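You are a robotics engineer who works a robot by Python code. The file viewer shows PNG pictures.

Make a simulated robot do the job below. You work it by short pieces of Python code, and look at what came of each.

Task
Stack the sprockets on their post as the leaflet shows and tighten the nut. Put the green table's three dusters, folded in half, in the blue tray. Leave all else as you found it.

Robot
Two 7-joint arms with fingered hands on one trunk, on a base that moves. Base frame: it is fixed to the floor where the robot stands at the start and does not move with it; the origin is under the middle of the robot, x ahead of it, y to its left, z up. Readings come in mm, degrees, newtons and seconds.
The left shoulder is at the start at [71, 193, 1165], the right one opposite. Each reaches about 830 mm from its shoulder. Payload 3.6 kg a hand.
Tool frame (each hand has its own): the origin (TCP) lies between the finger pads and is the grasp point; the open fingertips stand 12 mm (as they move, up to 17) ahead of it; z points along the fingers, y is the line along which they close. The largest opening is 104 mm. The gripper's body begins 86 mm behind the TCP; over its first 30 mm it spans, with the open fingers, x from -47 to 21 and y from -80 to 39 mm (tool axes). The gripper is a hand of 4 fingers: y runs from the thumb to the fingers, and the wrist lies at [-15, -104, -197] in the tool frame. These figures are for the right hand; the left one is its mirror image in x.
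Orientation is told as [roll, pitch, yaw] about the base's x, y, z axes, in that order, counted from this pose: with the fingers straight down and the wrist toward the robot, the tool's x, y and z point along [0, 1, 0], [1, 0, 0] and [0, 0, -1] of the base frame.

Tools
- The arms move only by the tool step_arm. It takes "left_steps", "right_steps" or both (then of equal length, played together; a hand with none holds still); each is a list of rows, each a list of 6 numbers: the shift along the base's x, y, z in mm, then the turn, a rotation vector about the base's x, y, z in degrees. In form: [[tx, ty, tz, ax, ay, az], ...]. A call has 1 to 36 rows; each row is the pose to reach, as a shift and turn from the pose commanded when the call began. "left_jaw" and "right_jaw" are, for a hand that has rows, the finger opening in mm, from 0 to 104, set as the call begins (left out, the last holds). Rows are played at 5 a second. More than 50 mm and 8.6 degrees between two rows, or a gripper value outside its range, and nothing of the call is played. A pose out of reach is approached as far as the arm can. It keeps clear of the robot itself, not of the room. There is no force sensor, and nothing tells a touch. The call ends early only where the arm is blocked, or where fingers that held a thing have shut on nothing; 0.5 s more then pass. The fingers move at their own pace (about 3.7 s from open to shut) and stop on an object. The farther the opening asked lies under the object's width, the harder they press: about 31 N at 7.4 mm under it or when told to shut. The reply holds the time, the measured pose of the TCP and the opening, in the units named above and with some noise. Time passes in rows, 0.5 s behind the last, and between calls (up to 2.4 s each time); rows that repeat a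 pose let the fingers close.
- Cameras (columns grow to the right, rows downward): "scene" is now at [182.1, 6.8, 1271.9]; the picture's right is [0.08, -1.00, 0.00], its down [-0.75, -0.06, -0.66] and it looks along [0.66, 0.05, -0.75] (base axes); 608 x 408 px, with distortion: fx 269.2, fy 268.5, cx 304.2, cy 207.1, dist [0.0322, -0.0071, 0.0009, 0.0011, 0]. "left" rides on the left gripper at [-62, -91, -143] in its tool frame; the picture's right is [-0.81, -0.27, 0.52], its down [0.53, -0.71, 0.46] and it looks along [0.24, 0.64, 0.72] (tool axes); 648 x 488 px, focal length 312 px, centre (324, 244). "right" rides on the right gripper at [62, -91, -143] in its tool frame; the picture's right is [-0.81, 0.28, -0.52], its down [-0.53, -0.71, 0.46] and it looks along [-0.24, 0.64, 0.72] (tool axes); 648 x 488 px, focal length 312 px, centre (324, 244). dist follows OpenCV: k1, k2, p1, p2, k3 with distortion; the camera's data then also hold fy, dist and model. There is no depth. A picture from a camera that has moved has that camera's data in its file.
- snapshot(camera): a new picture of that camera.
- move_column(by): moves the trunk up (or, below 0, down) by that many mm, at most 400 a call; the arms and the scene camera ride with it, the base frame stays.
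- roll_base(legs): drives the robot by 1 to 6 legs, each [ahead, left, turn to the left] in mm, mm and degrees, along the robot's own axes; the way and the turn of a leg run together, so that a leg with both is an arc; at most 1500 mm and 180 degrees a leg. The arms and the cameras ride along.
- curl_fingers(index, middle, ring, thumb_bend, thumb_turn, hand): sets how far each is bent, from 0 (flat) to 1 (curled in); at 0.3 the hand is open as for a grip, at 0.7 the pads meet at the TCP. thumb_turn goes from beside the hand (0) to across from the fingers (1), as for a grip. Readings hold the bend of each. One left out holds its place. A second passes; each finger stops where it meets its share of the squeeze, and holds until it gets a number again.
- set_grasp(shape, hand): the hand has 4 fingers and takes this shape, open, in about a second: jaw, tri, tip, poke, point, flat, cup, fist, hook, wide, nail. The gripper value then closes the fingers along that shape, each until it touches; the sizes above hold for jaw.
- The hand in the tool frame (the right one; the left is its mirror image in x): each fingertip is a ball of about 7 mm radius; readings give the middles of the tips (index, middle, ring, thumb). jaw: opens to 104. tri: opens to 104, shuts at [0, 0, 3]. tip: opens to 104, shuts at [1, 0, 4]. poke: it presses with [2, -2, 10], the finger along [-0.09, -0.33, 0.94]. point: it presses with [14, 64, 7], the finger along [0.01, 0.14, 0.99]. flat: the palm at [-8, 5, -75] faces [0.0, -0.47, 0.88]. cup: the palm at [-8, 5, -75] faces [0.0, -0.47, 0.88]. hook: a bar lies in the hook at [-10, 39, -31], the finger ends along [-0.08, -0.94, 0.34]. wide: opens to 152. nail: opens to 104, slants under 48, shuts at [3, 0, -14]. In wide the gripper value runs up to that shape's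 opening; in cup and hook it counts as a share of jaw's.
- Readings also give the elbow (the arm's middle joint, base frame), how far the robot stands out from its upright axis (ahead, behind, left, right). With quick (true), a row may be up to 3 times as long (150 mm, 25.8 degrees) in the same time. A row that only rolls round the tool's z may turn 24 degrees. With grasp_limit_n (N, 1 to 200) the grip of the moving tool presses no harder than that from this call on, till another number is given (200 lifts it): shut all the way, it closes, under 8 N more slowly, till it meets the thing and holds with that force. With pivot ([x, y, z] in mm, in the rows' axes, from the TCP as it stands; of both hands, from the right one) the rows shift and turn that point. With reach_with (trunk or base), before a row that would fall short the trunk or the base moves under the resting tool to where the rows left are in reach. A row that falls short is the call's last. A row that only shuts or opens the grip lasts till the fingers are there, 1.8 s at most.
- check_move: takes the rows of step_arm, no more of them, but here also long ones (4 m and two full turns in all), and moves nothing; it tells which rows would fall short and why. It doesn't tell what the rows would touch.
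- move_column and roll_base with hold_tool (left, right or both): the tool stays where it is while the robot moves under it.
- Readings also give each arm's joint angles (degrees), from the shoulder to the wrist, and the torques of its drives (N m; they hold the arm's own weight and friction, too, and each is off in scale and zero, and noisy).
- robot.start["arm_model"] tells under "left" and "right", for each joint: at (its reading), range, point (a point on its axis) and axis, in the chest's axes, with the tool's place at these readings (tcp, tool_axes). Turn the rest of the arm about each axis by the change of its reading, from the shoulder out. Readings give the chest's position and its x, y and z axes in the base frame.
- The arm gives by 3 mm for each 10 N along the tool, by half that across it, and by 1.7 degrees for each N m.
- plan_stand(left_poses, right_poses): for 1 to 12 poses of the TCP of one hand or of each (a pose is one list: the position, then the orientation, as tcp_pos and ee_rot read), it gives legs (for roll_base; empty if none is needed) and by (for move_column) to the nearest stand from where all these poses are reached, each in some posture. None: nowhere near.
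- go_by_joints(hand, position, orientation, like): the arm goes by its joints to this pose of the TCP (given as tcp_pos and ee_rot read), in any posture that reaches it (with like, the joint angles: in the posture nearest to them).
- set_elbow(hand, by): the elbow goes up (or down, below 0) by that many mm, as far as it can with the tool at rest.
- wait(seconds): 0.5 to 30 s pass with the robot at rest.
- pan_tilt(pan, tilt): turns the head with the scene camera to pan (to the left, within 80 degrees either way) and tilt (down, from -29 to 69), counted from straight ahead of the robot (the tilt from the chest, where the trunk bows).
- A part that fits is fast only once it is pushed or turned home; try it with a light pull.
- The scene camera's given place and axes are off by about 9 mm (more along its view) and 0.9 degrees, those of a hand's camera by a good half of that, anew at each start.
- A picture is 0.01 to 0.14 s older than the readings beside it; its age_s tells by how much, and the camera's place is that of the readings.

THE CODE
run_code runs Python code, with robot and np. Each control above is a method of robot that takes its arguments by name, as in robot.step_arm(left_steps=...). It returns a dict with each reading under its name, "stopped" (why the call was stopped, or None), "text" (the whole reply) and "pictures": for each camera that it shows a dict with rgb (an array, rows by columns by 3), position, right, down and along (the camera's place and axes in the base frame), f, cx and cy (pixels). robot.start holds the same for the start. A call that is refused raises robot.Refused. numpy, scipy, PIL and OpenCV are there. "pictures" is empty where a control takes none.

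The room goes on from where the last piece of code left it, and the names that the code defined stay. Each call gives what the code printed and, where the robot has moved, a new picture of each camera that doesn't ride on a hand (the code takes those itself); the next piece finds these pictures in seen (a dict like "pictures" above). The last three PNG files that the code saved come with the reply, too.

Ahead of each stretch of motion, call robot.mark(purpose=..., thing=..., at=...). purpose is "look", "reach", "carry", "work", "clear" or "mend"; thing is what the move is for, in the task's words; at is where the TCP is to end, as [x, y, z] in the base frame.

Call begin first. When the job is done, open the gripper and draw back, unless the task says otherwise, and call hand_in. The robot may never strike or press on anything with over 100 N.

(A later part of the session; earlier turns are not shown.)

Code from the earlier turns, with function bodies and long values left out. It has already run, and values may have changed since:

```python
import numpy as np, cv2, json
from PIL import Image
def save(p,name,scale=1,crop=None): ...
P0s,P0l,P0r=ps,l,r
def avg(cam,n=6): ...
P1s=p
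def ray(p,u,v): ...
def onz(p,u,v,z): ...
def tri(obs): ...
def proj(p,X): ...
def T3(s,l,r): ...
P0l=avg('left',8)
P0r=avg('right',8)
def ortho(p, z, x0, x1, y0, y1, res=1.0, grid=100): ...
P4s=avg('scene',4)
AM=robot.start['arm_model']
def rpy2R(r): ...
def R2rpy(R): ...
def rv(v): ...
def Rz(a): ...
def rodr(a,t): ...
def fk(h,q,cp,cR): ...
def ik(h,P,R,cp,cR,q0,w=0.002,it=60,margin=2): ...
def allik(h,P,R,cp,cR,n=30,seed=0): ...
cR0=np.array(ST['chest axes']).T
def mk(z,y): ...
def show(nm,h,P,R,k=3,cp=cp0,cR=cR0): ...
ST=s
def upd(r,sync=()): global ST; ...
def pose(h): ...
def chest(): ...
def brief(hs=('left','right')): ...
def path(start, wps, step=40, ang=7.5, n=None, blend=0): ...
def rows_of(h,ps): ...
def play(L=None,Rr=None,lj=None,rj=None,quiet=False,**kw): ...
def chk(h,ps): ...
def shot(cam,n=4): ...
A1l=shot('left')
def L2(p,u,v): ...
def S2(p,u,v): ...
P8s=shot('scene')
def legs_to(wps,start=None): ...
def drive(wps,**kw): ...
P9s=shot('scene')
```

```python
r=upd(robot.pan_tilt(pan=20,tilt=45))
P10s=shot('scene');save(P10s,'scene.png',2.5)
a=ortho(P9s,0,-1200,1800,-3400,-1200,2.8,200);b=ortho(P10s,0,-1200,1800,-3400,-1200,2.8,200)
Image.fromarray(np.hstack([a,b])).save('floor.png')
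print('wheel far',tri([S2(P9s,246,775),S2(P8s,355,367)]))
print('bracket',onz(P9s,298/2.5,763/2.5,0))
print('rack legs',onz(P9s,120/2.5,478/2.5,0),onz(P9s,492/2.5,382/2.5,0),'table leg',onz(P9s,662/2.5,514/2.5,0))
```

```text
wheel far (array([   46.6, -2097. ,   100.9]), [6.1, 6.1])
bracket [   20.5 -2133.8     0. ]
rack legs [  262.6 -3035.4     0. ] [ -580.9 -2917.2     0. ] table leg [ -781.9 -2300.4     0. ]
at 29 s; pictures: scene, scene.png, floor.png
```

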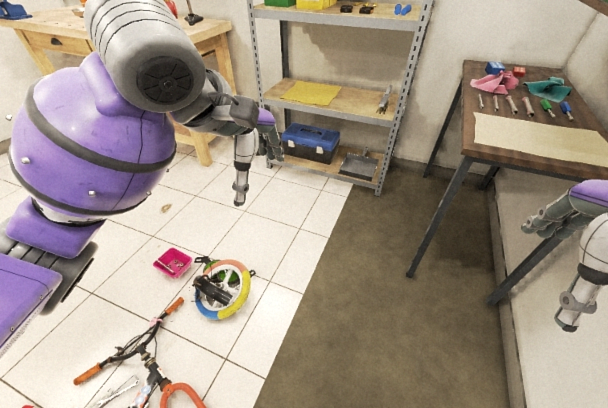

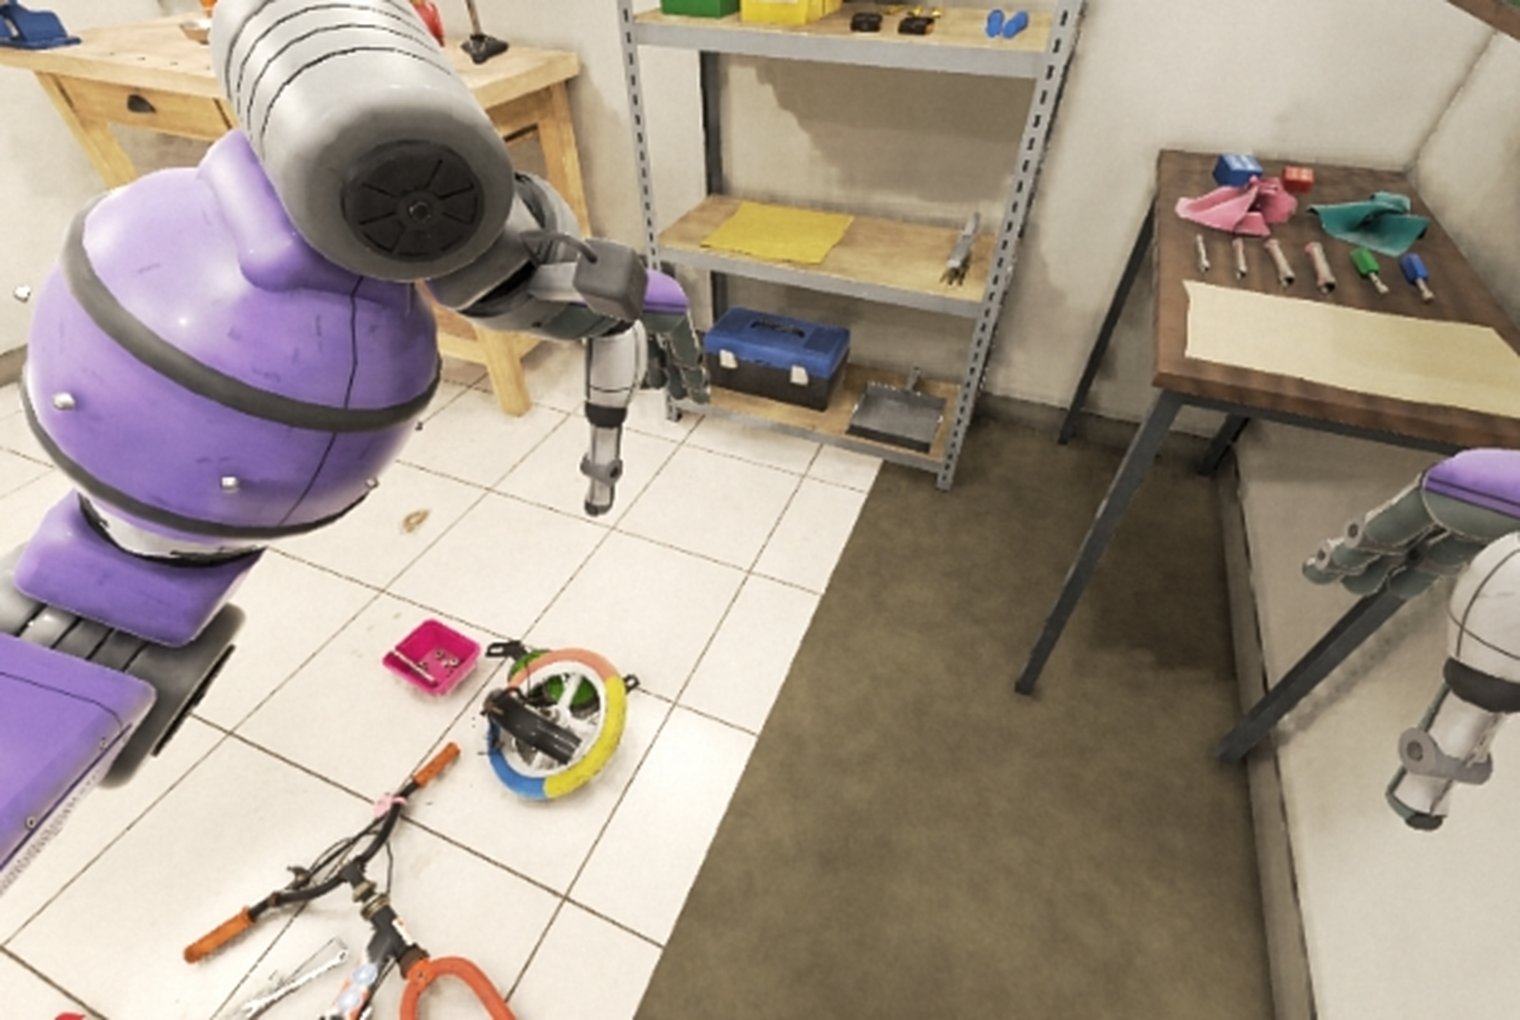

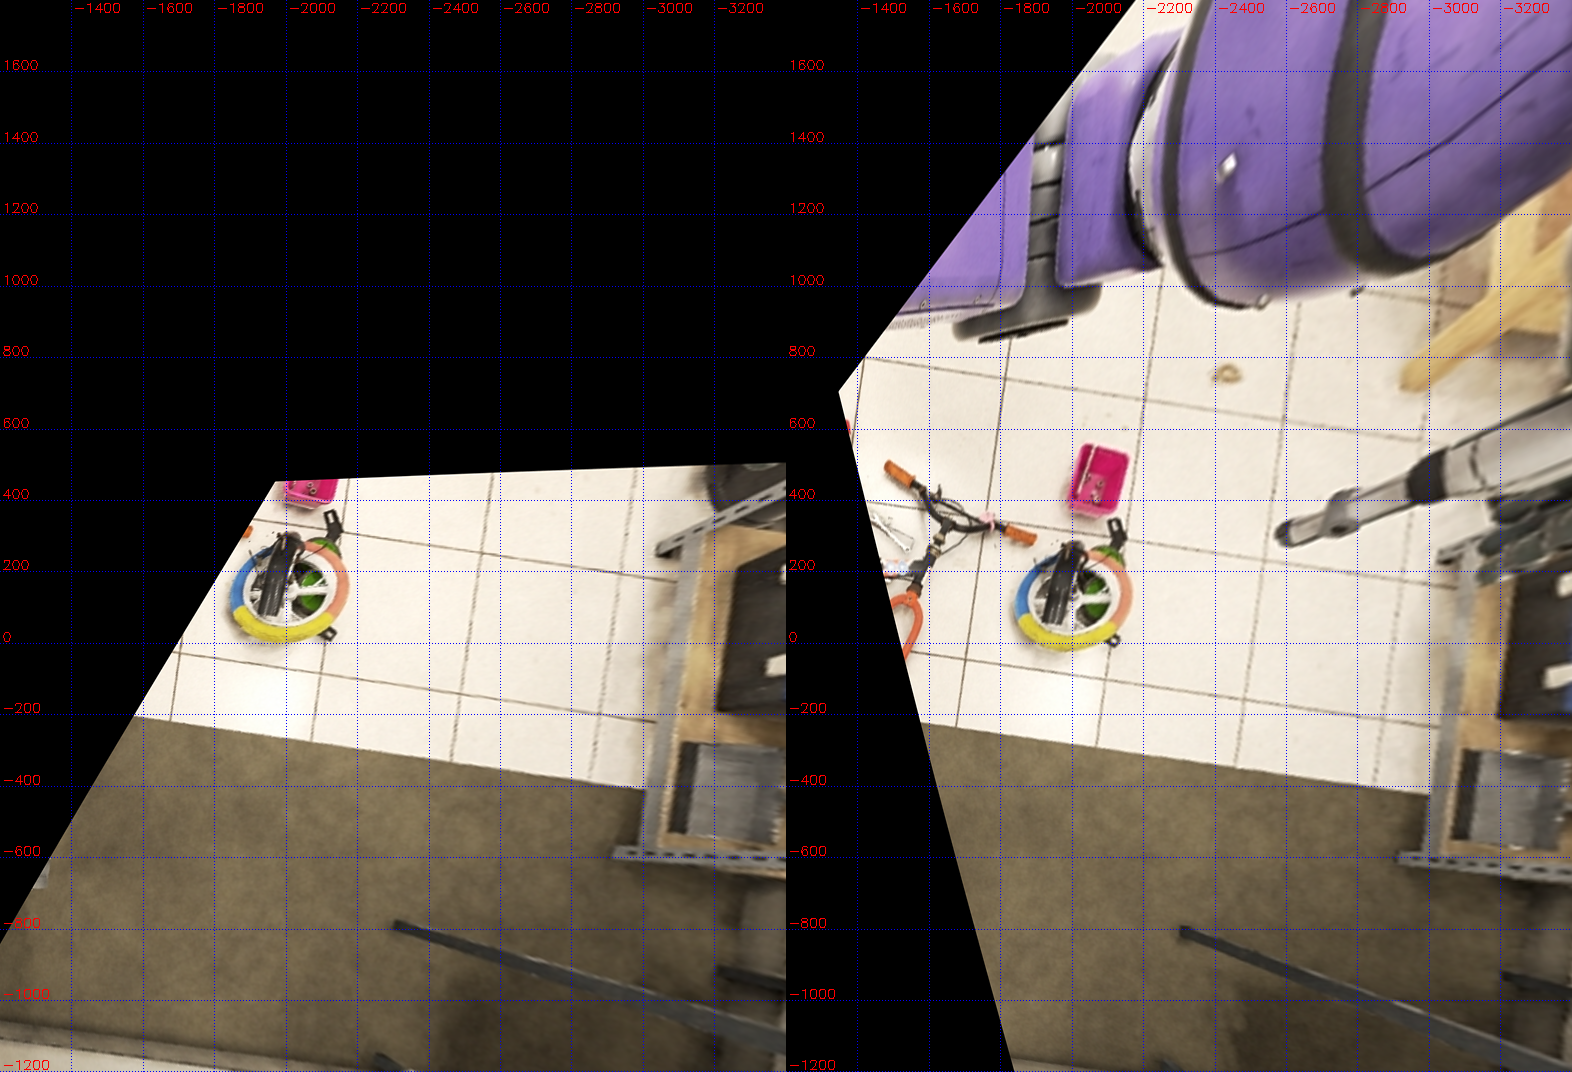

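```python
robot.mark(purpose='reach',thing='sprockets, by the way round the bike parts',at=[1050,-1050,1029])
r=drive([(-395,-1600,-84),(-320,-2020,-60),(-80,-2360,-15),(450,-2420,5),(900,-2180,55),(1100,-1500,85)])
r=upd(robot.pan_tilt(pan=0,tilt=35))
P11s=shot('scene');save(P11s,'scene.png',2.5)
```

```text
[[ 349.7   76.    11.5]
 [ 425.7  -58.9   24. ]
 [ 407.8 -126.9   45. ]
 [ 535.9  -13.6   20. ]
 [ 526.3  -17.7   50. ]
 [ 715.5   45.1   30. ]]
dt 10.099999999999998
t 39.3 stopped stopped in leg 4: the robot was blocked (the scanner: something stands in the base's way); the commanded pose is now the measured one base [-23.6, -2375.3, -12.9] chest [26.3, -2388.4, 1174.9]
left [485.7, -2270.4, 1020.8] [0.1, -1.0, -15.7] w 103.7 q [69.9, 42.2, -16.2, 130.5, 47.1, -111.4, 38.1] elb [304.0, -2045.0, 1007.0]
right [355.1, -2618.4, 1028.7] [0.1, 0.0, -12.7] w 103.7 q [90.9, 49.1, -43.9, 140.7, -122.3, 110.7, -111.0] elb [152.0, -2842.0, 1083.0]
at 41 s; pictures: scene, scene.png
```

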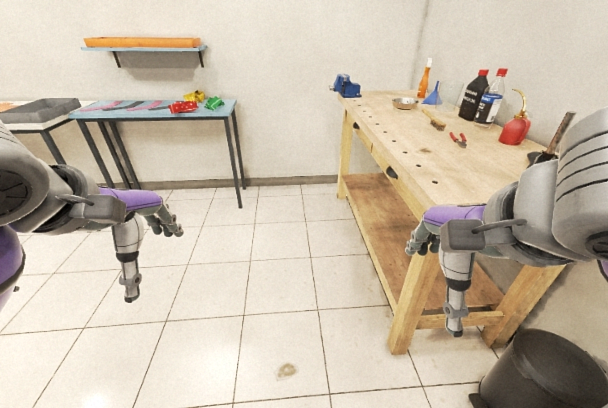

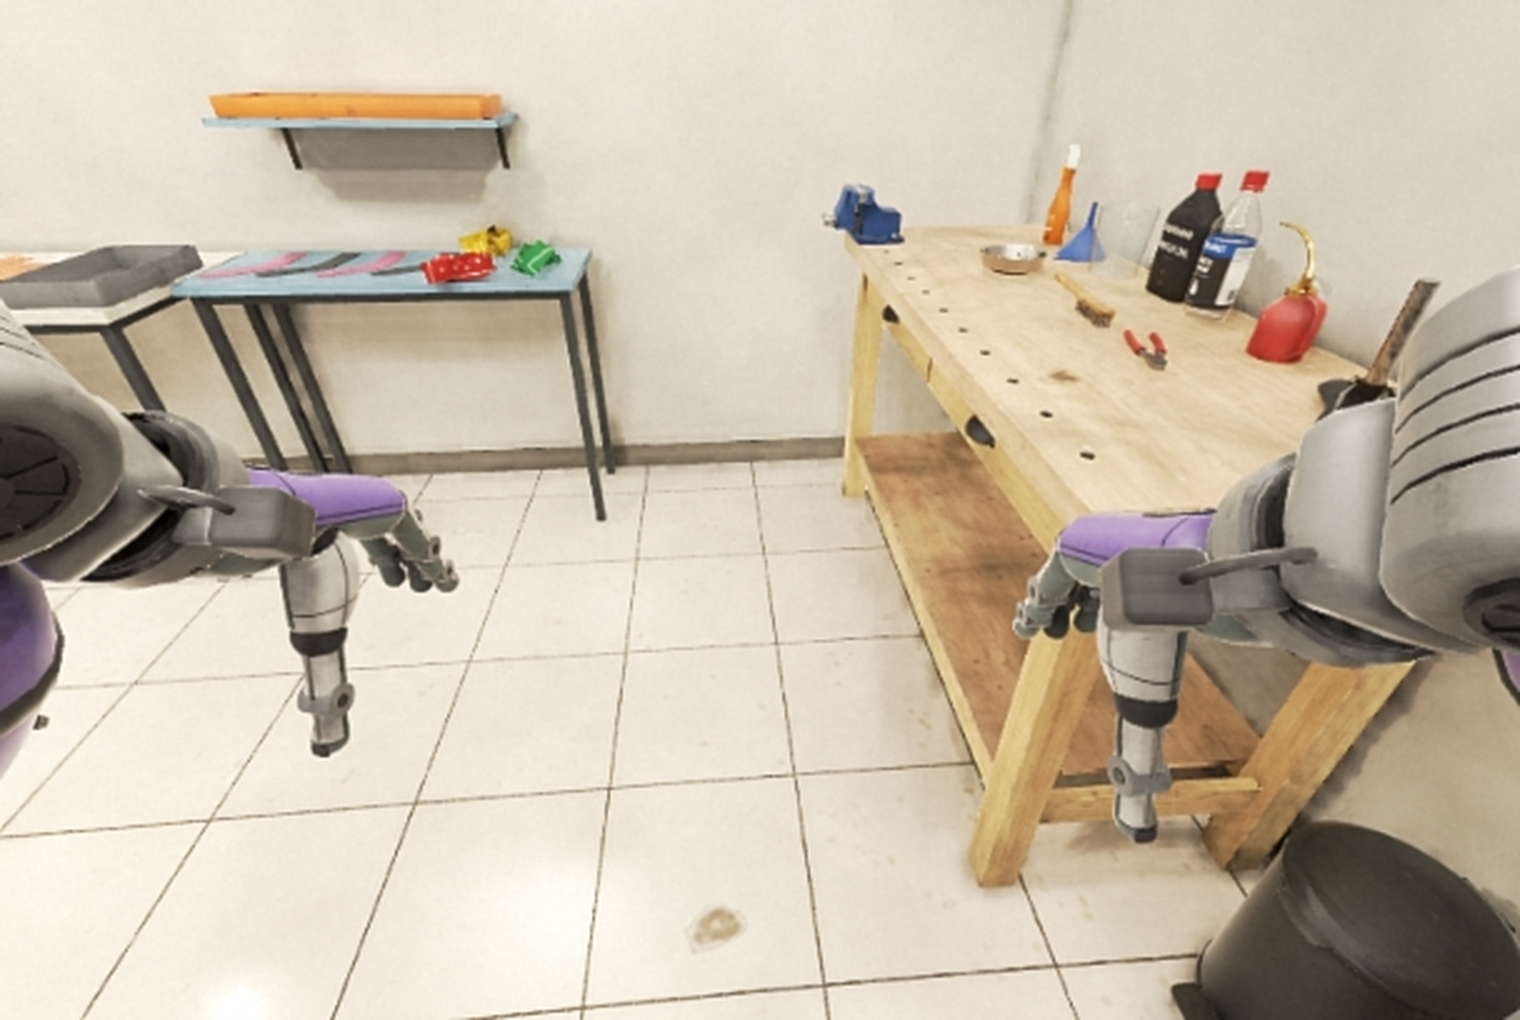

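```python
r=drive([(-30,-2480,25),(470,-2510,60),(920,-2260,80),(1130,-1500,85)])
P11s=shot('scene');save(P11s,'scene.png',2.5)
```

```text
[[ -17.7 -105.4   37.9]
 [ 353.8 -365.6   35. ]
 [ 390.8 -339.1   20. ]
 [ 781.2 -109.     5. ]]
dt 12.699999999999996
t 53.3 stopped None base [1128.7, -1506.6, 85.0] chest [1134.4, -1454.8, 1175.0]
left [955.6, -1015.6, 1021.1] [0.1, -1.0, 82.1] w 103.7 q [69.9, 42.2, -16.2, 130.5, 47.2, -111.4, 38.1] elb [757.0, -1225.0, 1007.0]
right [1318.0, -1098.1, 1028.9] [0.1, 0.0, 85.0] w 103.7 q [90.9, 49.1, -43.9, 140.7, -122.3, 110.7, -111.0] elb [1567.0, -1269.0, 1083.0]
at 53 s; pictures: scene, scene.png
```

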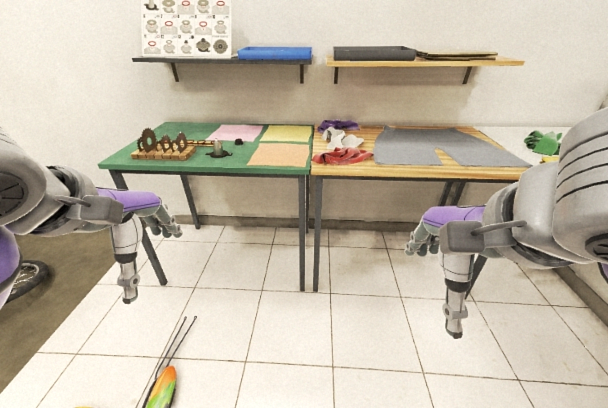

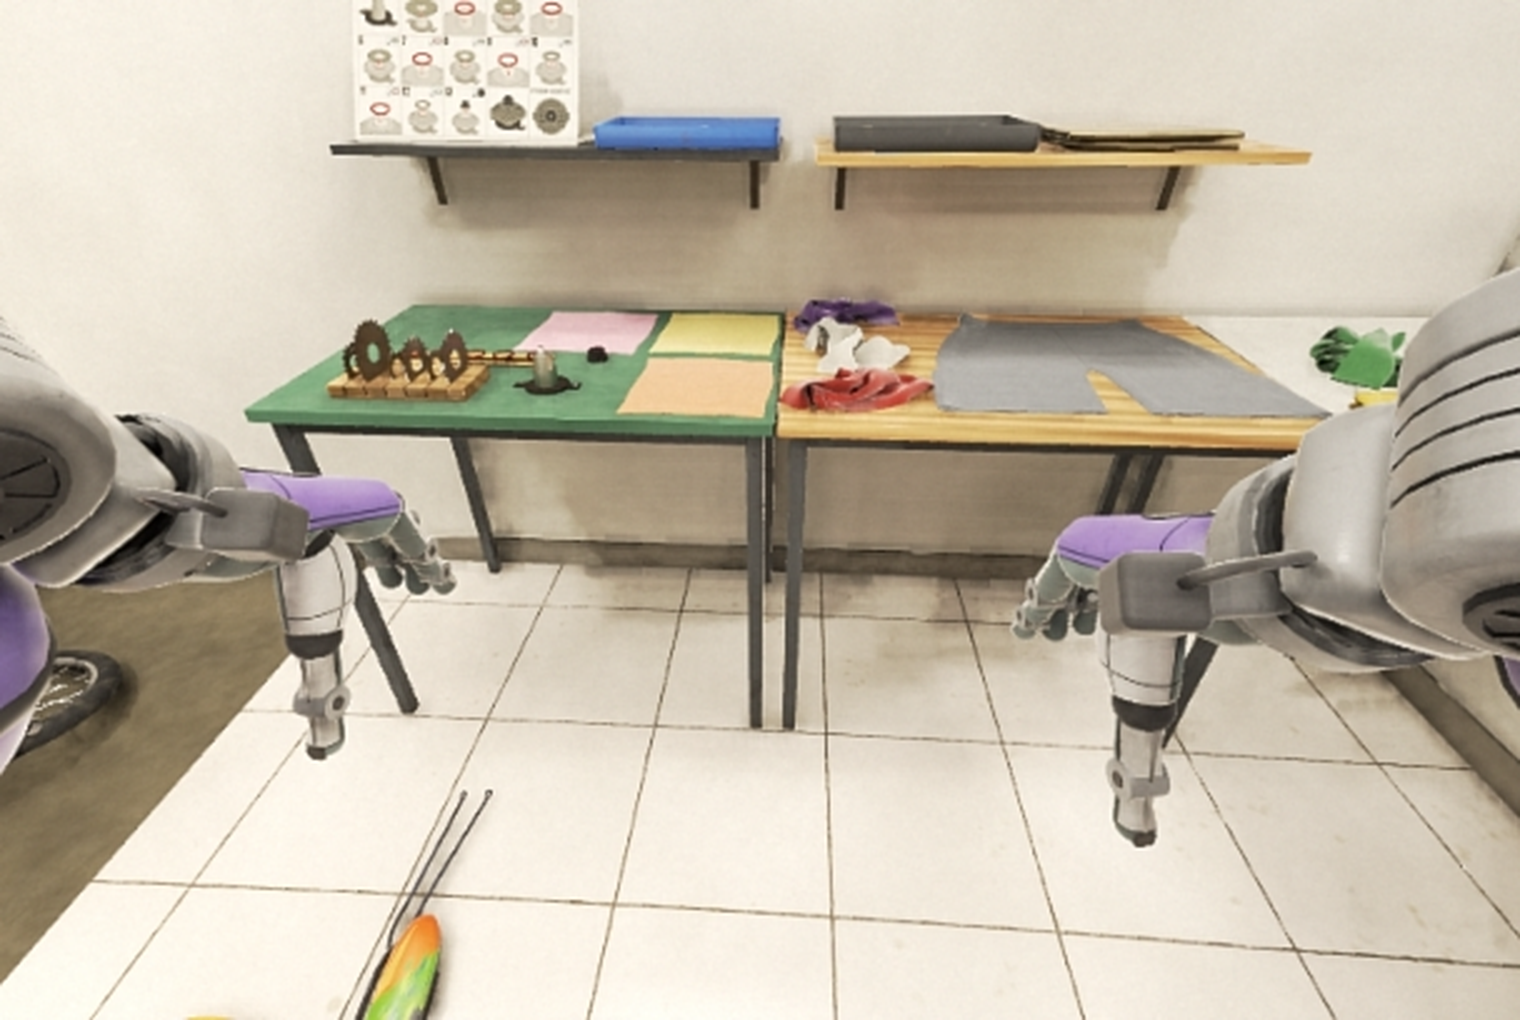

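```python
B1l=shot('left');B1r=shot('right')
save(P11s,'a.png',8,(90,100,330,190))
save(P11s,'b.png',8,(120,0,330,90))
print('corner near-left',tri([S2(P11s,246,411),L2(P0r,420,884),S2(P0s,1060,803)]))
print('corner far-left',tri([S2(P11s,412,305),L2(P0l,611,937),S2(P0s,294,642)]))
print('corner near-right',tri([S2(P11s,775,422),S2(P0s,1019,226)]))
print('post top',tri([S2(P11s,543,345),L2(P0r,665,258),L2(A1l,921,35)]))
print('nut top',tri([S2(P11s,597,348),L2(P0r,555,180),L2(P0l,838,138)]))
print('shelf corner',tri([S2(P11s,331,146),L2(A1l,163,28)]))
print('stay tips',tri([S2(P11s,489,793),S2(P4s,669,479)]),tri([S2(P11s,464,794),S2(P4s,688,492)]))
print('tray front right top',tri([S2(P11s,780,123),S2(P1s,1117,510)]))
print('tray front left top',tri([S2(P11s,594,125),S2(P1s,1066,535)]))
print('orange',tri([S2(P11s,618,413),S2(P0s,1006,317)]),tri([S2(P11s,765,416),S2(P0s,1006,229)]))
```

```text
corner near-left (array([ 364.7, -186.7,  779.5]), [1.7, 3.6, 3.0])
corner far-left (array([445.9, 417.6, 777.8]), [12.4, 8.6, 4.7])
corner near-right (array([1255.1, -311.3,  783.6]), [0.3, 0.3])
post top (array([ 861.3, -134.2,  865.2]), [2.9, 5.9, 7.0])
nut top (array([935.6,  -6.4, 812.9]), [6.6, 4.9, 7.8])
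shelf corner (array([ 483.6,  161.5, 1151. ]), [14.2, 14.2])
stay tips (array([ 639.4, -398.3,  -35.8]), [9.1, 9.1]) (array([ 587.9, -398.8,  -31.8]), [8.6, 8.6])
tray front right top (array([1295.7,   49.7, 1180.4]), [0.6, 0.6])
tray front left top (array([ 970.9,   94. , 1185.9]), [9.9, 9.9])
orange (array([ 992.4, -251.6,  782.7]), [0.7, 0.7]) (array([1240.6, -289.1,  784.6]), [0.1, 0.1])
at 53 s; pictures: a.png, b.png
```

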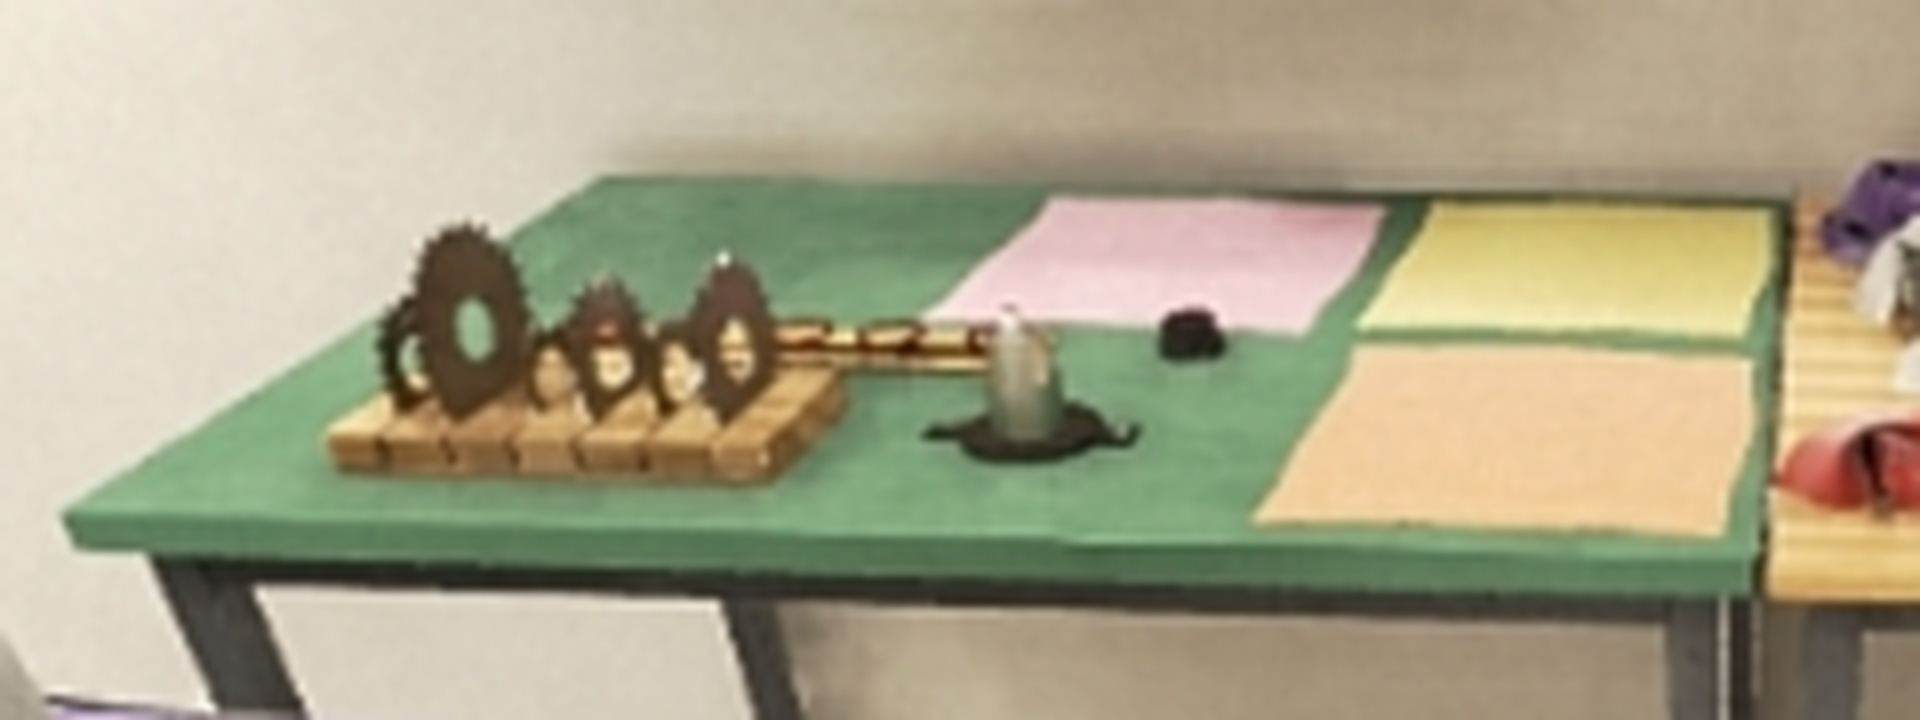

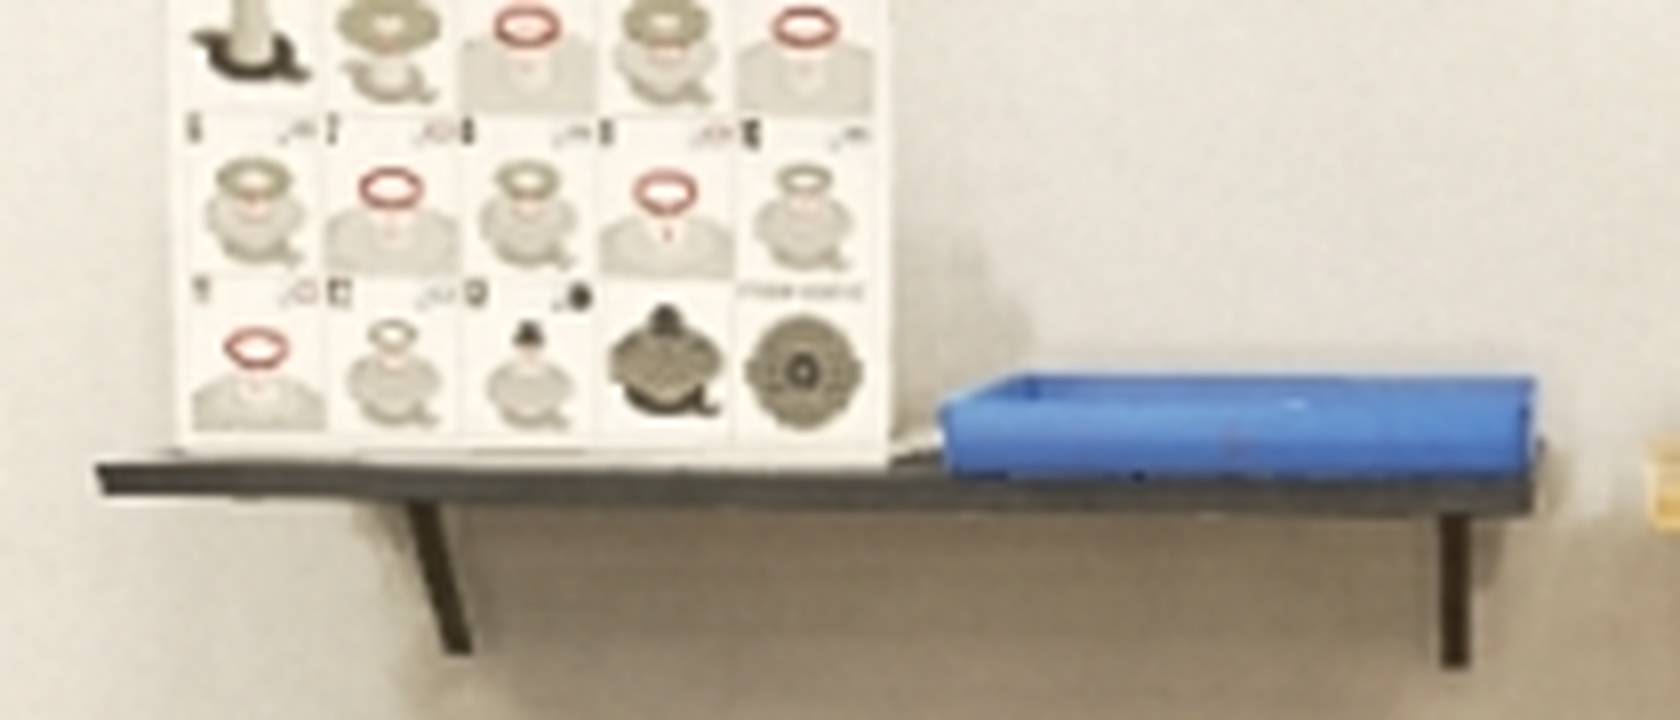

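```python
TA=-8.0
U=Rz(TA)[:,0];V=Rz(TA)[:,1];Z=np.array([0,0,1.])
def W(u,v,z): return U*u+V*v+Z*z
def uv(P): P=np.array(P,float);return np.stack([P@U,P@V,P[...,2]],-1)
def chest_at(u,v,hd,dz=0):
    R=Rz(TA+90+hd);return W(u,v,0)+R@np.array([52,0,1175+dz]),R@cR0
def sim(h,ps,q,cp,cR,verbose=False):
    rg=np.array(AM[h]['range']);worst=0;mm=999;qs=[];el=[]
    for p,R in ps:
        q,ep,er,pts=ik(h,p,R,cp,cR,q,margin=1);worst=max(worst,ep,er*3);mm=min(mm,np.minimum(q-rg[:,0],rg[:,1]-q).min());qs.append(q);el.append(pts[3])
    return q,worst,mm,np.array(qs),np.array(el)
def Rrack(tilt,sy): # tilt from straight down toward +V ; sy=+1: y=+U (thumb left)
    t=np.radians(tilt);return mk(V*np.sin(t)-Z*np.cos(t),U*sy)
def Rpost(az,down=0): # az: degrees from +V toward +U
    a=np.radians(az);d=V*np.cos(a)+U*np.sin(a);t=np.radians(down)
    return mk(d*np.cos(t)-Z*np.sin(t),-Z)
for (su,sv,hd) in [(935,-440,0),(935,-440,15),(935,-400,20),(935,-490,10)]:
  cp,cR=chest_at(su,sv,hd)
  print('stand',su,sv,hd)
  for az in [20,45,65]:
    Rp=Rpost(az);Pp=W(867,-7,840)-45*Rp[:,2]
    o=allik('left',Pp,Rp,cp,cR,n=12)
    if o: print('  post az',az,len(o),'m%.0f'%o[0][0],o[0][1].round(0),'elb',uv(o[0][2][3]).round(0),'wr',uv(o[0][2][5]).round(0))
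  for sy in [1,-1]:
    for tilt in [0,30,55]:
      s_=''
      for uu in [540,705]:
        o=allik('left',W(uu,-25,860),Rrack(tilt,sy),cp,cR,n=12)
        s_+=' | '+('m%.0f %s elbz %.0f'%(o[0][0],o[0][1].round(0),o[0][2][3][2]) if o else 'none')
      print('  rack',sy,tilt,s_)
```

```text
stand 935 -440 0
  post az 20 7 m4 [   5.   27.  -30.  140.  -10.  -57. -156.] elb [ 615. -458.  893.] wr [ 798. -240.  945.]
  post az 45 9 m10 [  35.   65.  -52.  134.   13.  -31. -146.] elb [ 468. -336. 1018.] wr [ 706. -189.  945.]
  post az 65 10 m22 [  17.   17.    7.  122. -115.   81.  -56.] elb [ 646. -402.  869.] wr [ 654. -123.  944.]
  rack 1 0  | m9 [ 46.  53.   3.  84. -90. 106.  94.] elbz 997 | m21 [ 47.  48. -13. 108. -93.  94. 120.] elbz 972
  rack 1 30  | m15 [ -51.   83.   56.  102.  133.  -46. -121.] elbz 1147 | m17 [-21. 103.  17. 127. 102. -14. -75.] elbz 1194
  rack 1 55  | m37 [-18.  60.  33. 107. -54.  44.  37.] elbz 1049 | m12 [  25.  -10.   40.  132.   58. -102. -126.] elbz 854
  rack -1 0  | m26 [ -37.  117.   38.  118. -116.   89.  -32.] elbz 1210 | m2 [ 112.   44. -104.  119. -112.  113.  -14.] elbz 1131
  rack -1 30  | m9 [ 92.  82. -96. 134.  23. -92. 163.] elbz 1131 | m8 [ 126.   38. -133.  136.   49. -103. -155.] elbz 1180
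  rack -1 55  | m9 [ 12.  -8.  28. 135. -15. -55.  83.] elbz 860 | m8 [  4. -11. -10. 136. -56. -64. 110.] elbz 877
stand 935 -440 15
  post az 20 5 m11 [  29.   29.  -53.  133.   -6.  -61. -150.] elb [ 598. -439.  882.] wr [ 798. -240.  945.]
  post az 45 10 m17 [  76.   53.  -91.  127.   18.  -30. -142.] elb [ 467. -332. 1022.] wr [ 706. -189.  945.]
  post az 65 9 m21 [ 111.   47. -126.  113.  -54.    4.  -63.] elb [ 468. -259. 1120.] wr [ 654. -123.  945.]
  rack 1 0  | m6 [ 71.  37. -20.  72. -98. 109.  92.] elbz 997 | m23 [ 70.  35. -38.  96. -93.  92. 118.] elbz 984
  rack 1 30  | m49 [  62.   66.  -40.   95.  110.  -62. -106.] elbz 1058 | m26 [ 47.  40. -22. 118.  73. -74. -76.] elbz 941
  rack 1 55  | m42 [ 33.  69. -21. 102. -55.  40.  41.] elbz 1046 | m19 [  27.   -1.   13.  125.   57.  -91. -120.] elbz 853
  rack -1 0  | m5 [  98.   48.  -83.  106. -134.  110.  -51.] elbz 1088 | m5 [ 114.   24. -105.  107. -112.  110.  -21.] elbz 1135
  rack -1 30  | m18 [ 35.  -5.   5. 125. -30. -89.  68.] elbz 860 | m6 [ 26. -17. -22. 125. -55. -93.  82.] elbz 869
  rack -1 55  | m10 [ 20. -13.  13. 128. -20. -54.  75.] elbz 859 | m11 [ 10. -12. -22. 128. -57. -63. 106.] elbz 869
stand 935 -400 20
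  post az 20 5 m8 [  20.   26.  -51.  136.   -7.  -59. -160.] elb [ 628. -464.  876.] wr [ 798. -240.  945.]
  post az 45 10 m14 [  62.   51.  -80.  130.   24.  -35. -158.] elb [ 476. -359.  987.] wr [ 706. -189.  945.]
  post az 65 9 m16 [  25.   -2.   -3.  117. -129.   99.  -66.] elb [ 737. -385.  853.] wr [ 654. -123.  944.]
  rack 1 0  | m6 [ 69.  37. -23.  79. -96. 109.  94.] elbz 991 | m43 [108.  46. -97. 101. 115. -59. -67.] elbz 1122
  rack 1 30  | m44 [  65.   66.  -45.  100.  110.  -61. -106.] elbz 1061 | m22 [ 41.  25. -12. 122.  66. -90. -82.] elbz 893
  rack 1 55  | m39 [ 32.  66. -19. 105. -60.  44.  43.] elbz 1033 | m16 [  24.   -4.   12.  128.   57.  -94. -122.] elbz 852
  rack -1 0  | m5 [ 101.   46.  -88.  112. -132.  110.  -48.] elbz 1094 | m4 [ 114.   20. -106.  112. -111.  111.  -17.] elbz 1133
  rack -1 30  | m15 [ 91.  59. -89. 129.  21. -97. 153.] elbz 1079 | m6 [ 20. -17. -28. 129. -56. -92.  80.] elbz 871
  rack -1 55  | m9 [ 16. -14.  10. 131. -17. -53.  71.] elbz 863 | m12 [  5.  -9. -28. 132. -58. -62. 107.] elbz 874
stand 935 -490 10
  post az 20 5 m16 [  29.   26.  -44.  128.   -1.  -60. -154.] elb [ 612. -450.  877.] wr [ 798. -240.  945.]
  post az 45 9 m23 [  79.   54.  -90.  121.   22.  -27. -141.] elb [ 474. -338. 1033.] wr [ 706. -189.  945.]
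  post az 65 9 m23 [  35.    4.    0.  106. -125.   92.  -63.] elb [ 700. -396.  860.] wr [ 654. -123.  945.]
  rack 1 0  | m6 [  76.   37.  -19.   61.   78. -109.  -93.] elbz 1012 | m20 [ 71.  34. -34.  87. -96.  95. 114.] elbz 986
  rack 1 30  | m14 [  52.   30.   12.   88.   71. -101. -107.] elbz 931 | m33 [ 67.  56. -48. 111.  85. -53. -74.] elbz 1028
  rack 1 55  | m48 [ 36.  68. -21.  96. -55.  41.  41.] elbz 1044 | m25 [ 36.  52. -24. 119.  74. -37. -93.] elbz 970
  rack -1 0  | m14 [ 111.   48. -100.   98.   56. -101.  132.] elbz 1133 | m4 [ 111.   27. -101.   99. -115.  111.  -27.] elbz 1125
  rack -1 30  | m16 [ 99.  61. -95. 118.  27. -91. 156.] elbz 1105 | m6 [ 33. -17. -15. 119. -54. -93.  83.] elbz 874
  rack -1 55  | m11 [ 27. -12.  16. 122. -23. -55.  79.] elbz 857 | m8 [ 17. -15. -15. 123. -56. -63. 105.] elbz 866
at 53 s; pictures: none, as the robot has not moved
```

```python
robot.mark(purpose='reach',thing='sprockets in their rack',at=list(W(633,-37,1021)))
g=W(965,-430,0)
r=drive([(1085,-900,92),(g[0],g[1],97)])
r=upd(robot.pan_tilt(pan=0,tilt=22))
P12s=shot('scene',8);save(P12s,'scene.png',2.5)
C1l=shot('left');C1r=shot('right');save(C1l,'l.png',2);save(C1r,'r.png',2)
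```

```text
[[605.6  59.6   7. ]
 [353.8 162.    5. ]]
dt 5.800000000000004
t 59.1 stopped None base [900.1, -566.3, 96.8] chest [894.9, -510.1, 1174.9]
left [630.6, -116.4, 1020.6] [0.1, -1.0, 93.8] w 103.7 q [69.9, 42.2, -16.2, 130.5, 47.1, -111.4, 38.1] elb [479.0, -363.0, 1007.0]
right [1002.2, -123.6, 1028.6] [0.1, 0.0, 96.8] w 103.7 q [90.9, 49.1, -43.9, 140.7, -122.3, 110.7, -111.0] elb [1281.0, -241.0, 1083.0]
at 60 s; pictures: scene, scene.png, l.png, r.png
```

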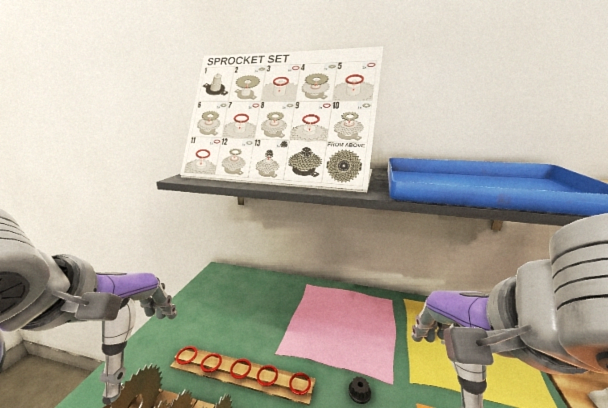

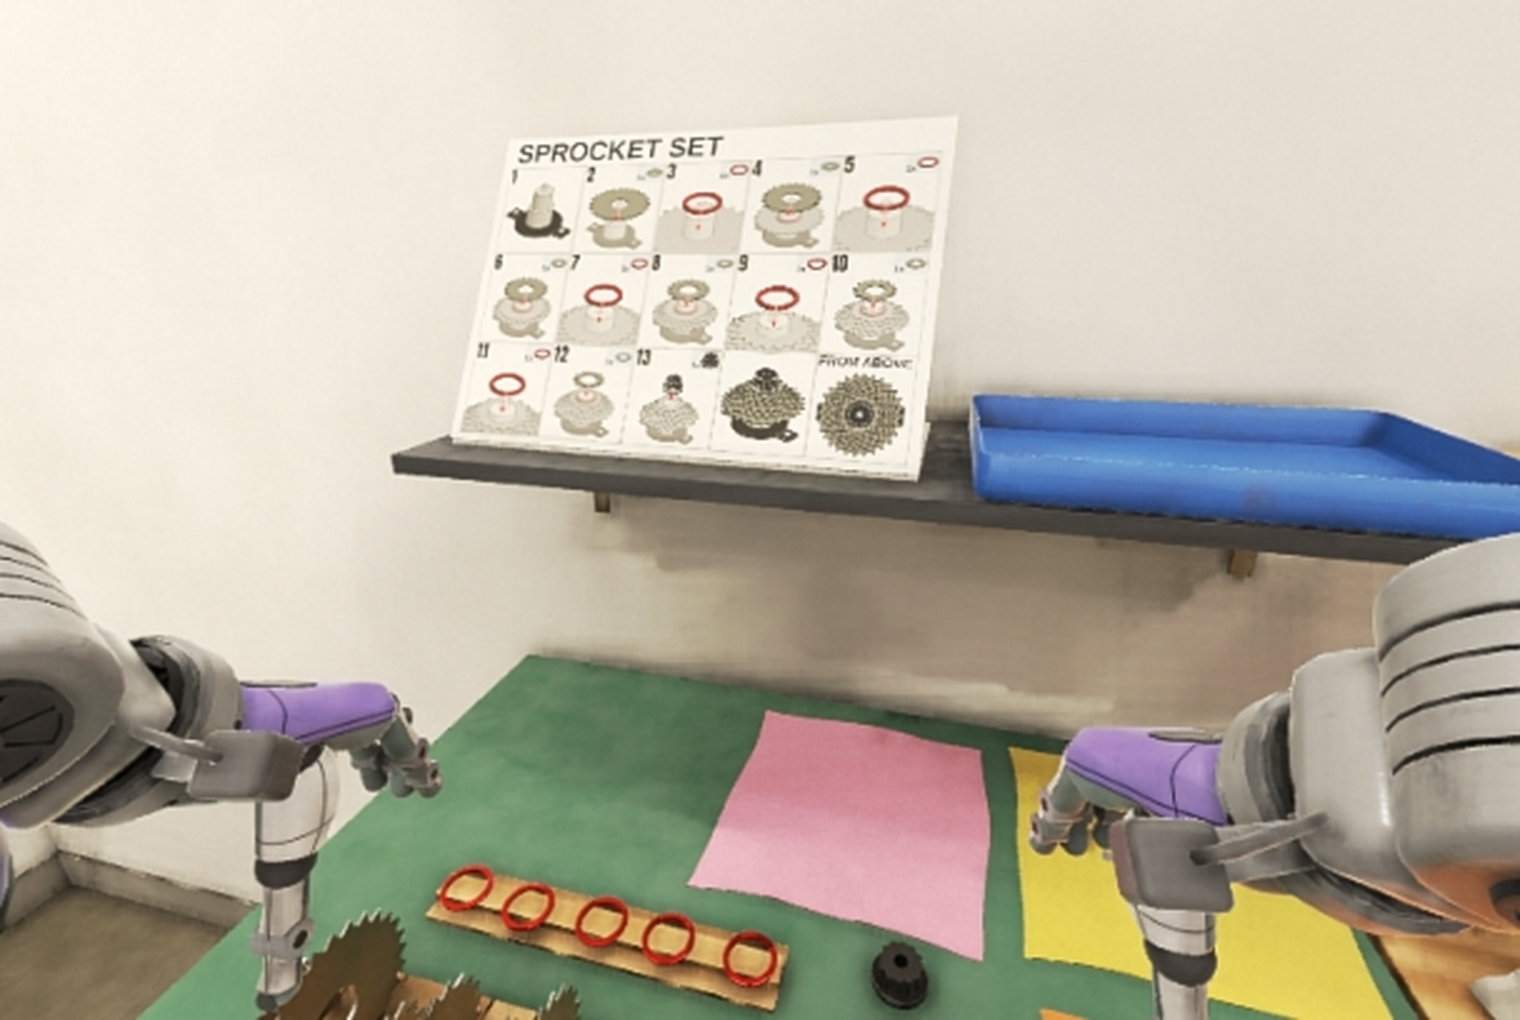

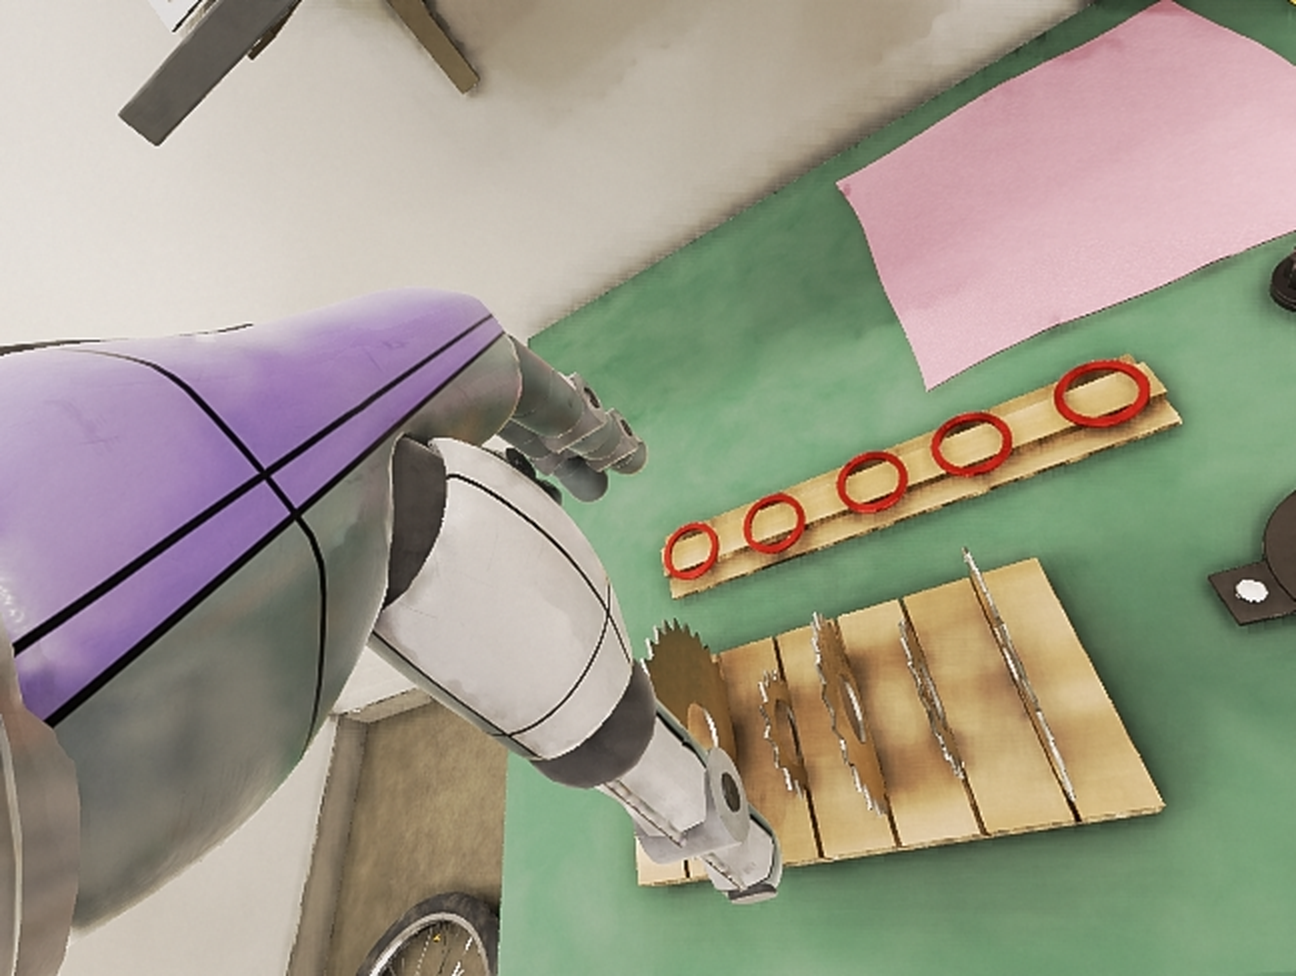

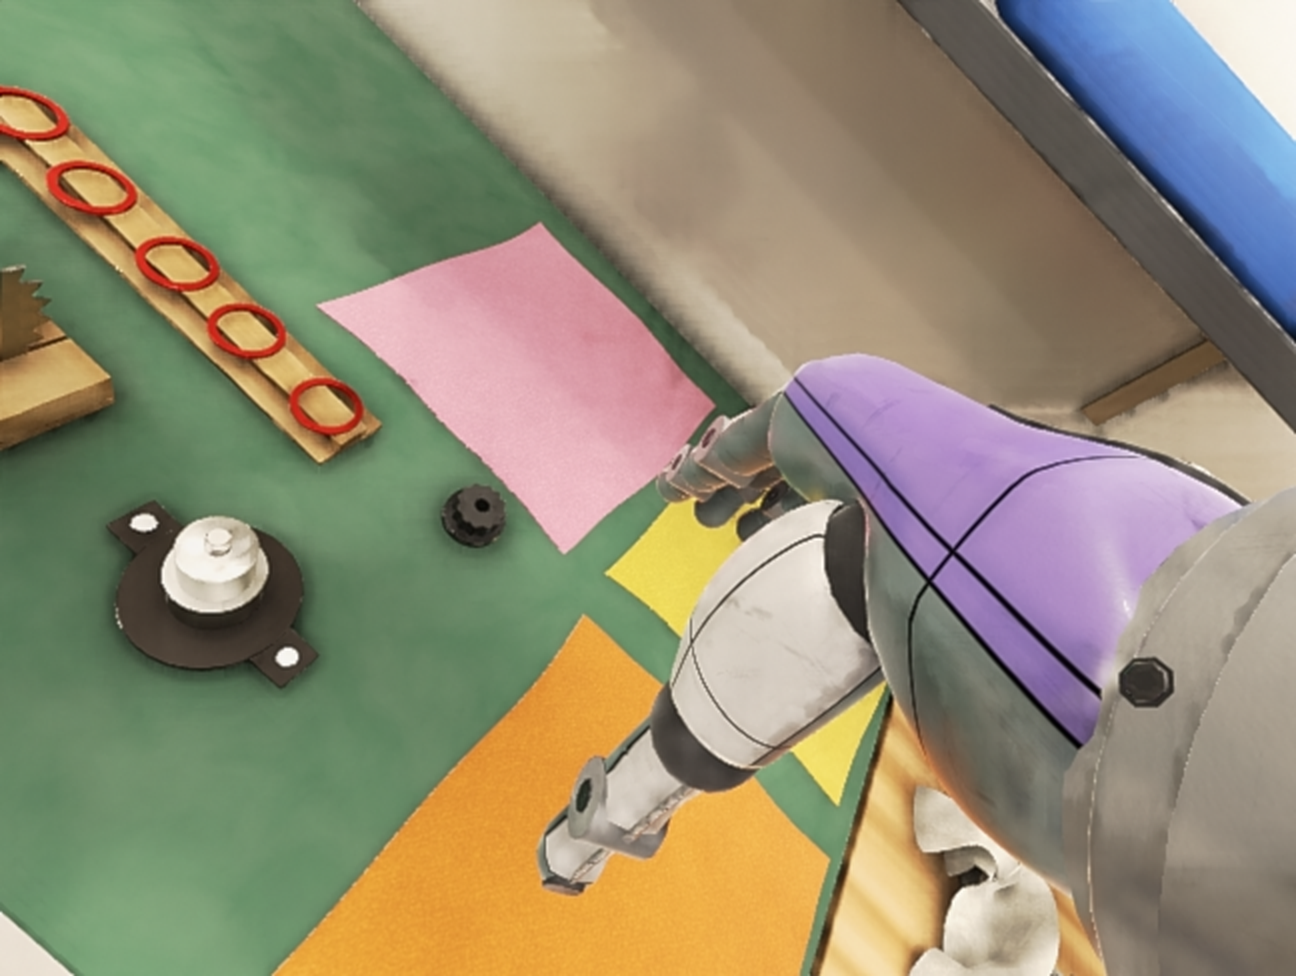

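```python
save(P12s,'leaf.png',7,(175,40,390,200))
robot.mark(purpose='look',thing='sprockets, spacers and post',at=list(pose('left')[0]))
r=upd(robot.pan_tilt(pan=5,tilt=58))
C1s=shot('scene',10);save(C1s,'scene.png',2.5)
C1l=shot('left',10);C1r=shot('right',10)
save(C1r,'r.png',8,(40,230,270,360))
```

```text
at 62 s; pictures: scene, leaf.png, scene.png, r.png
```

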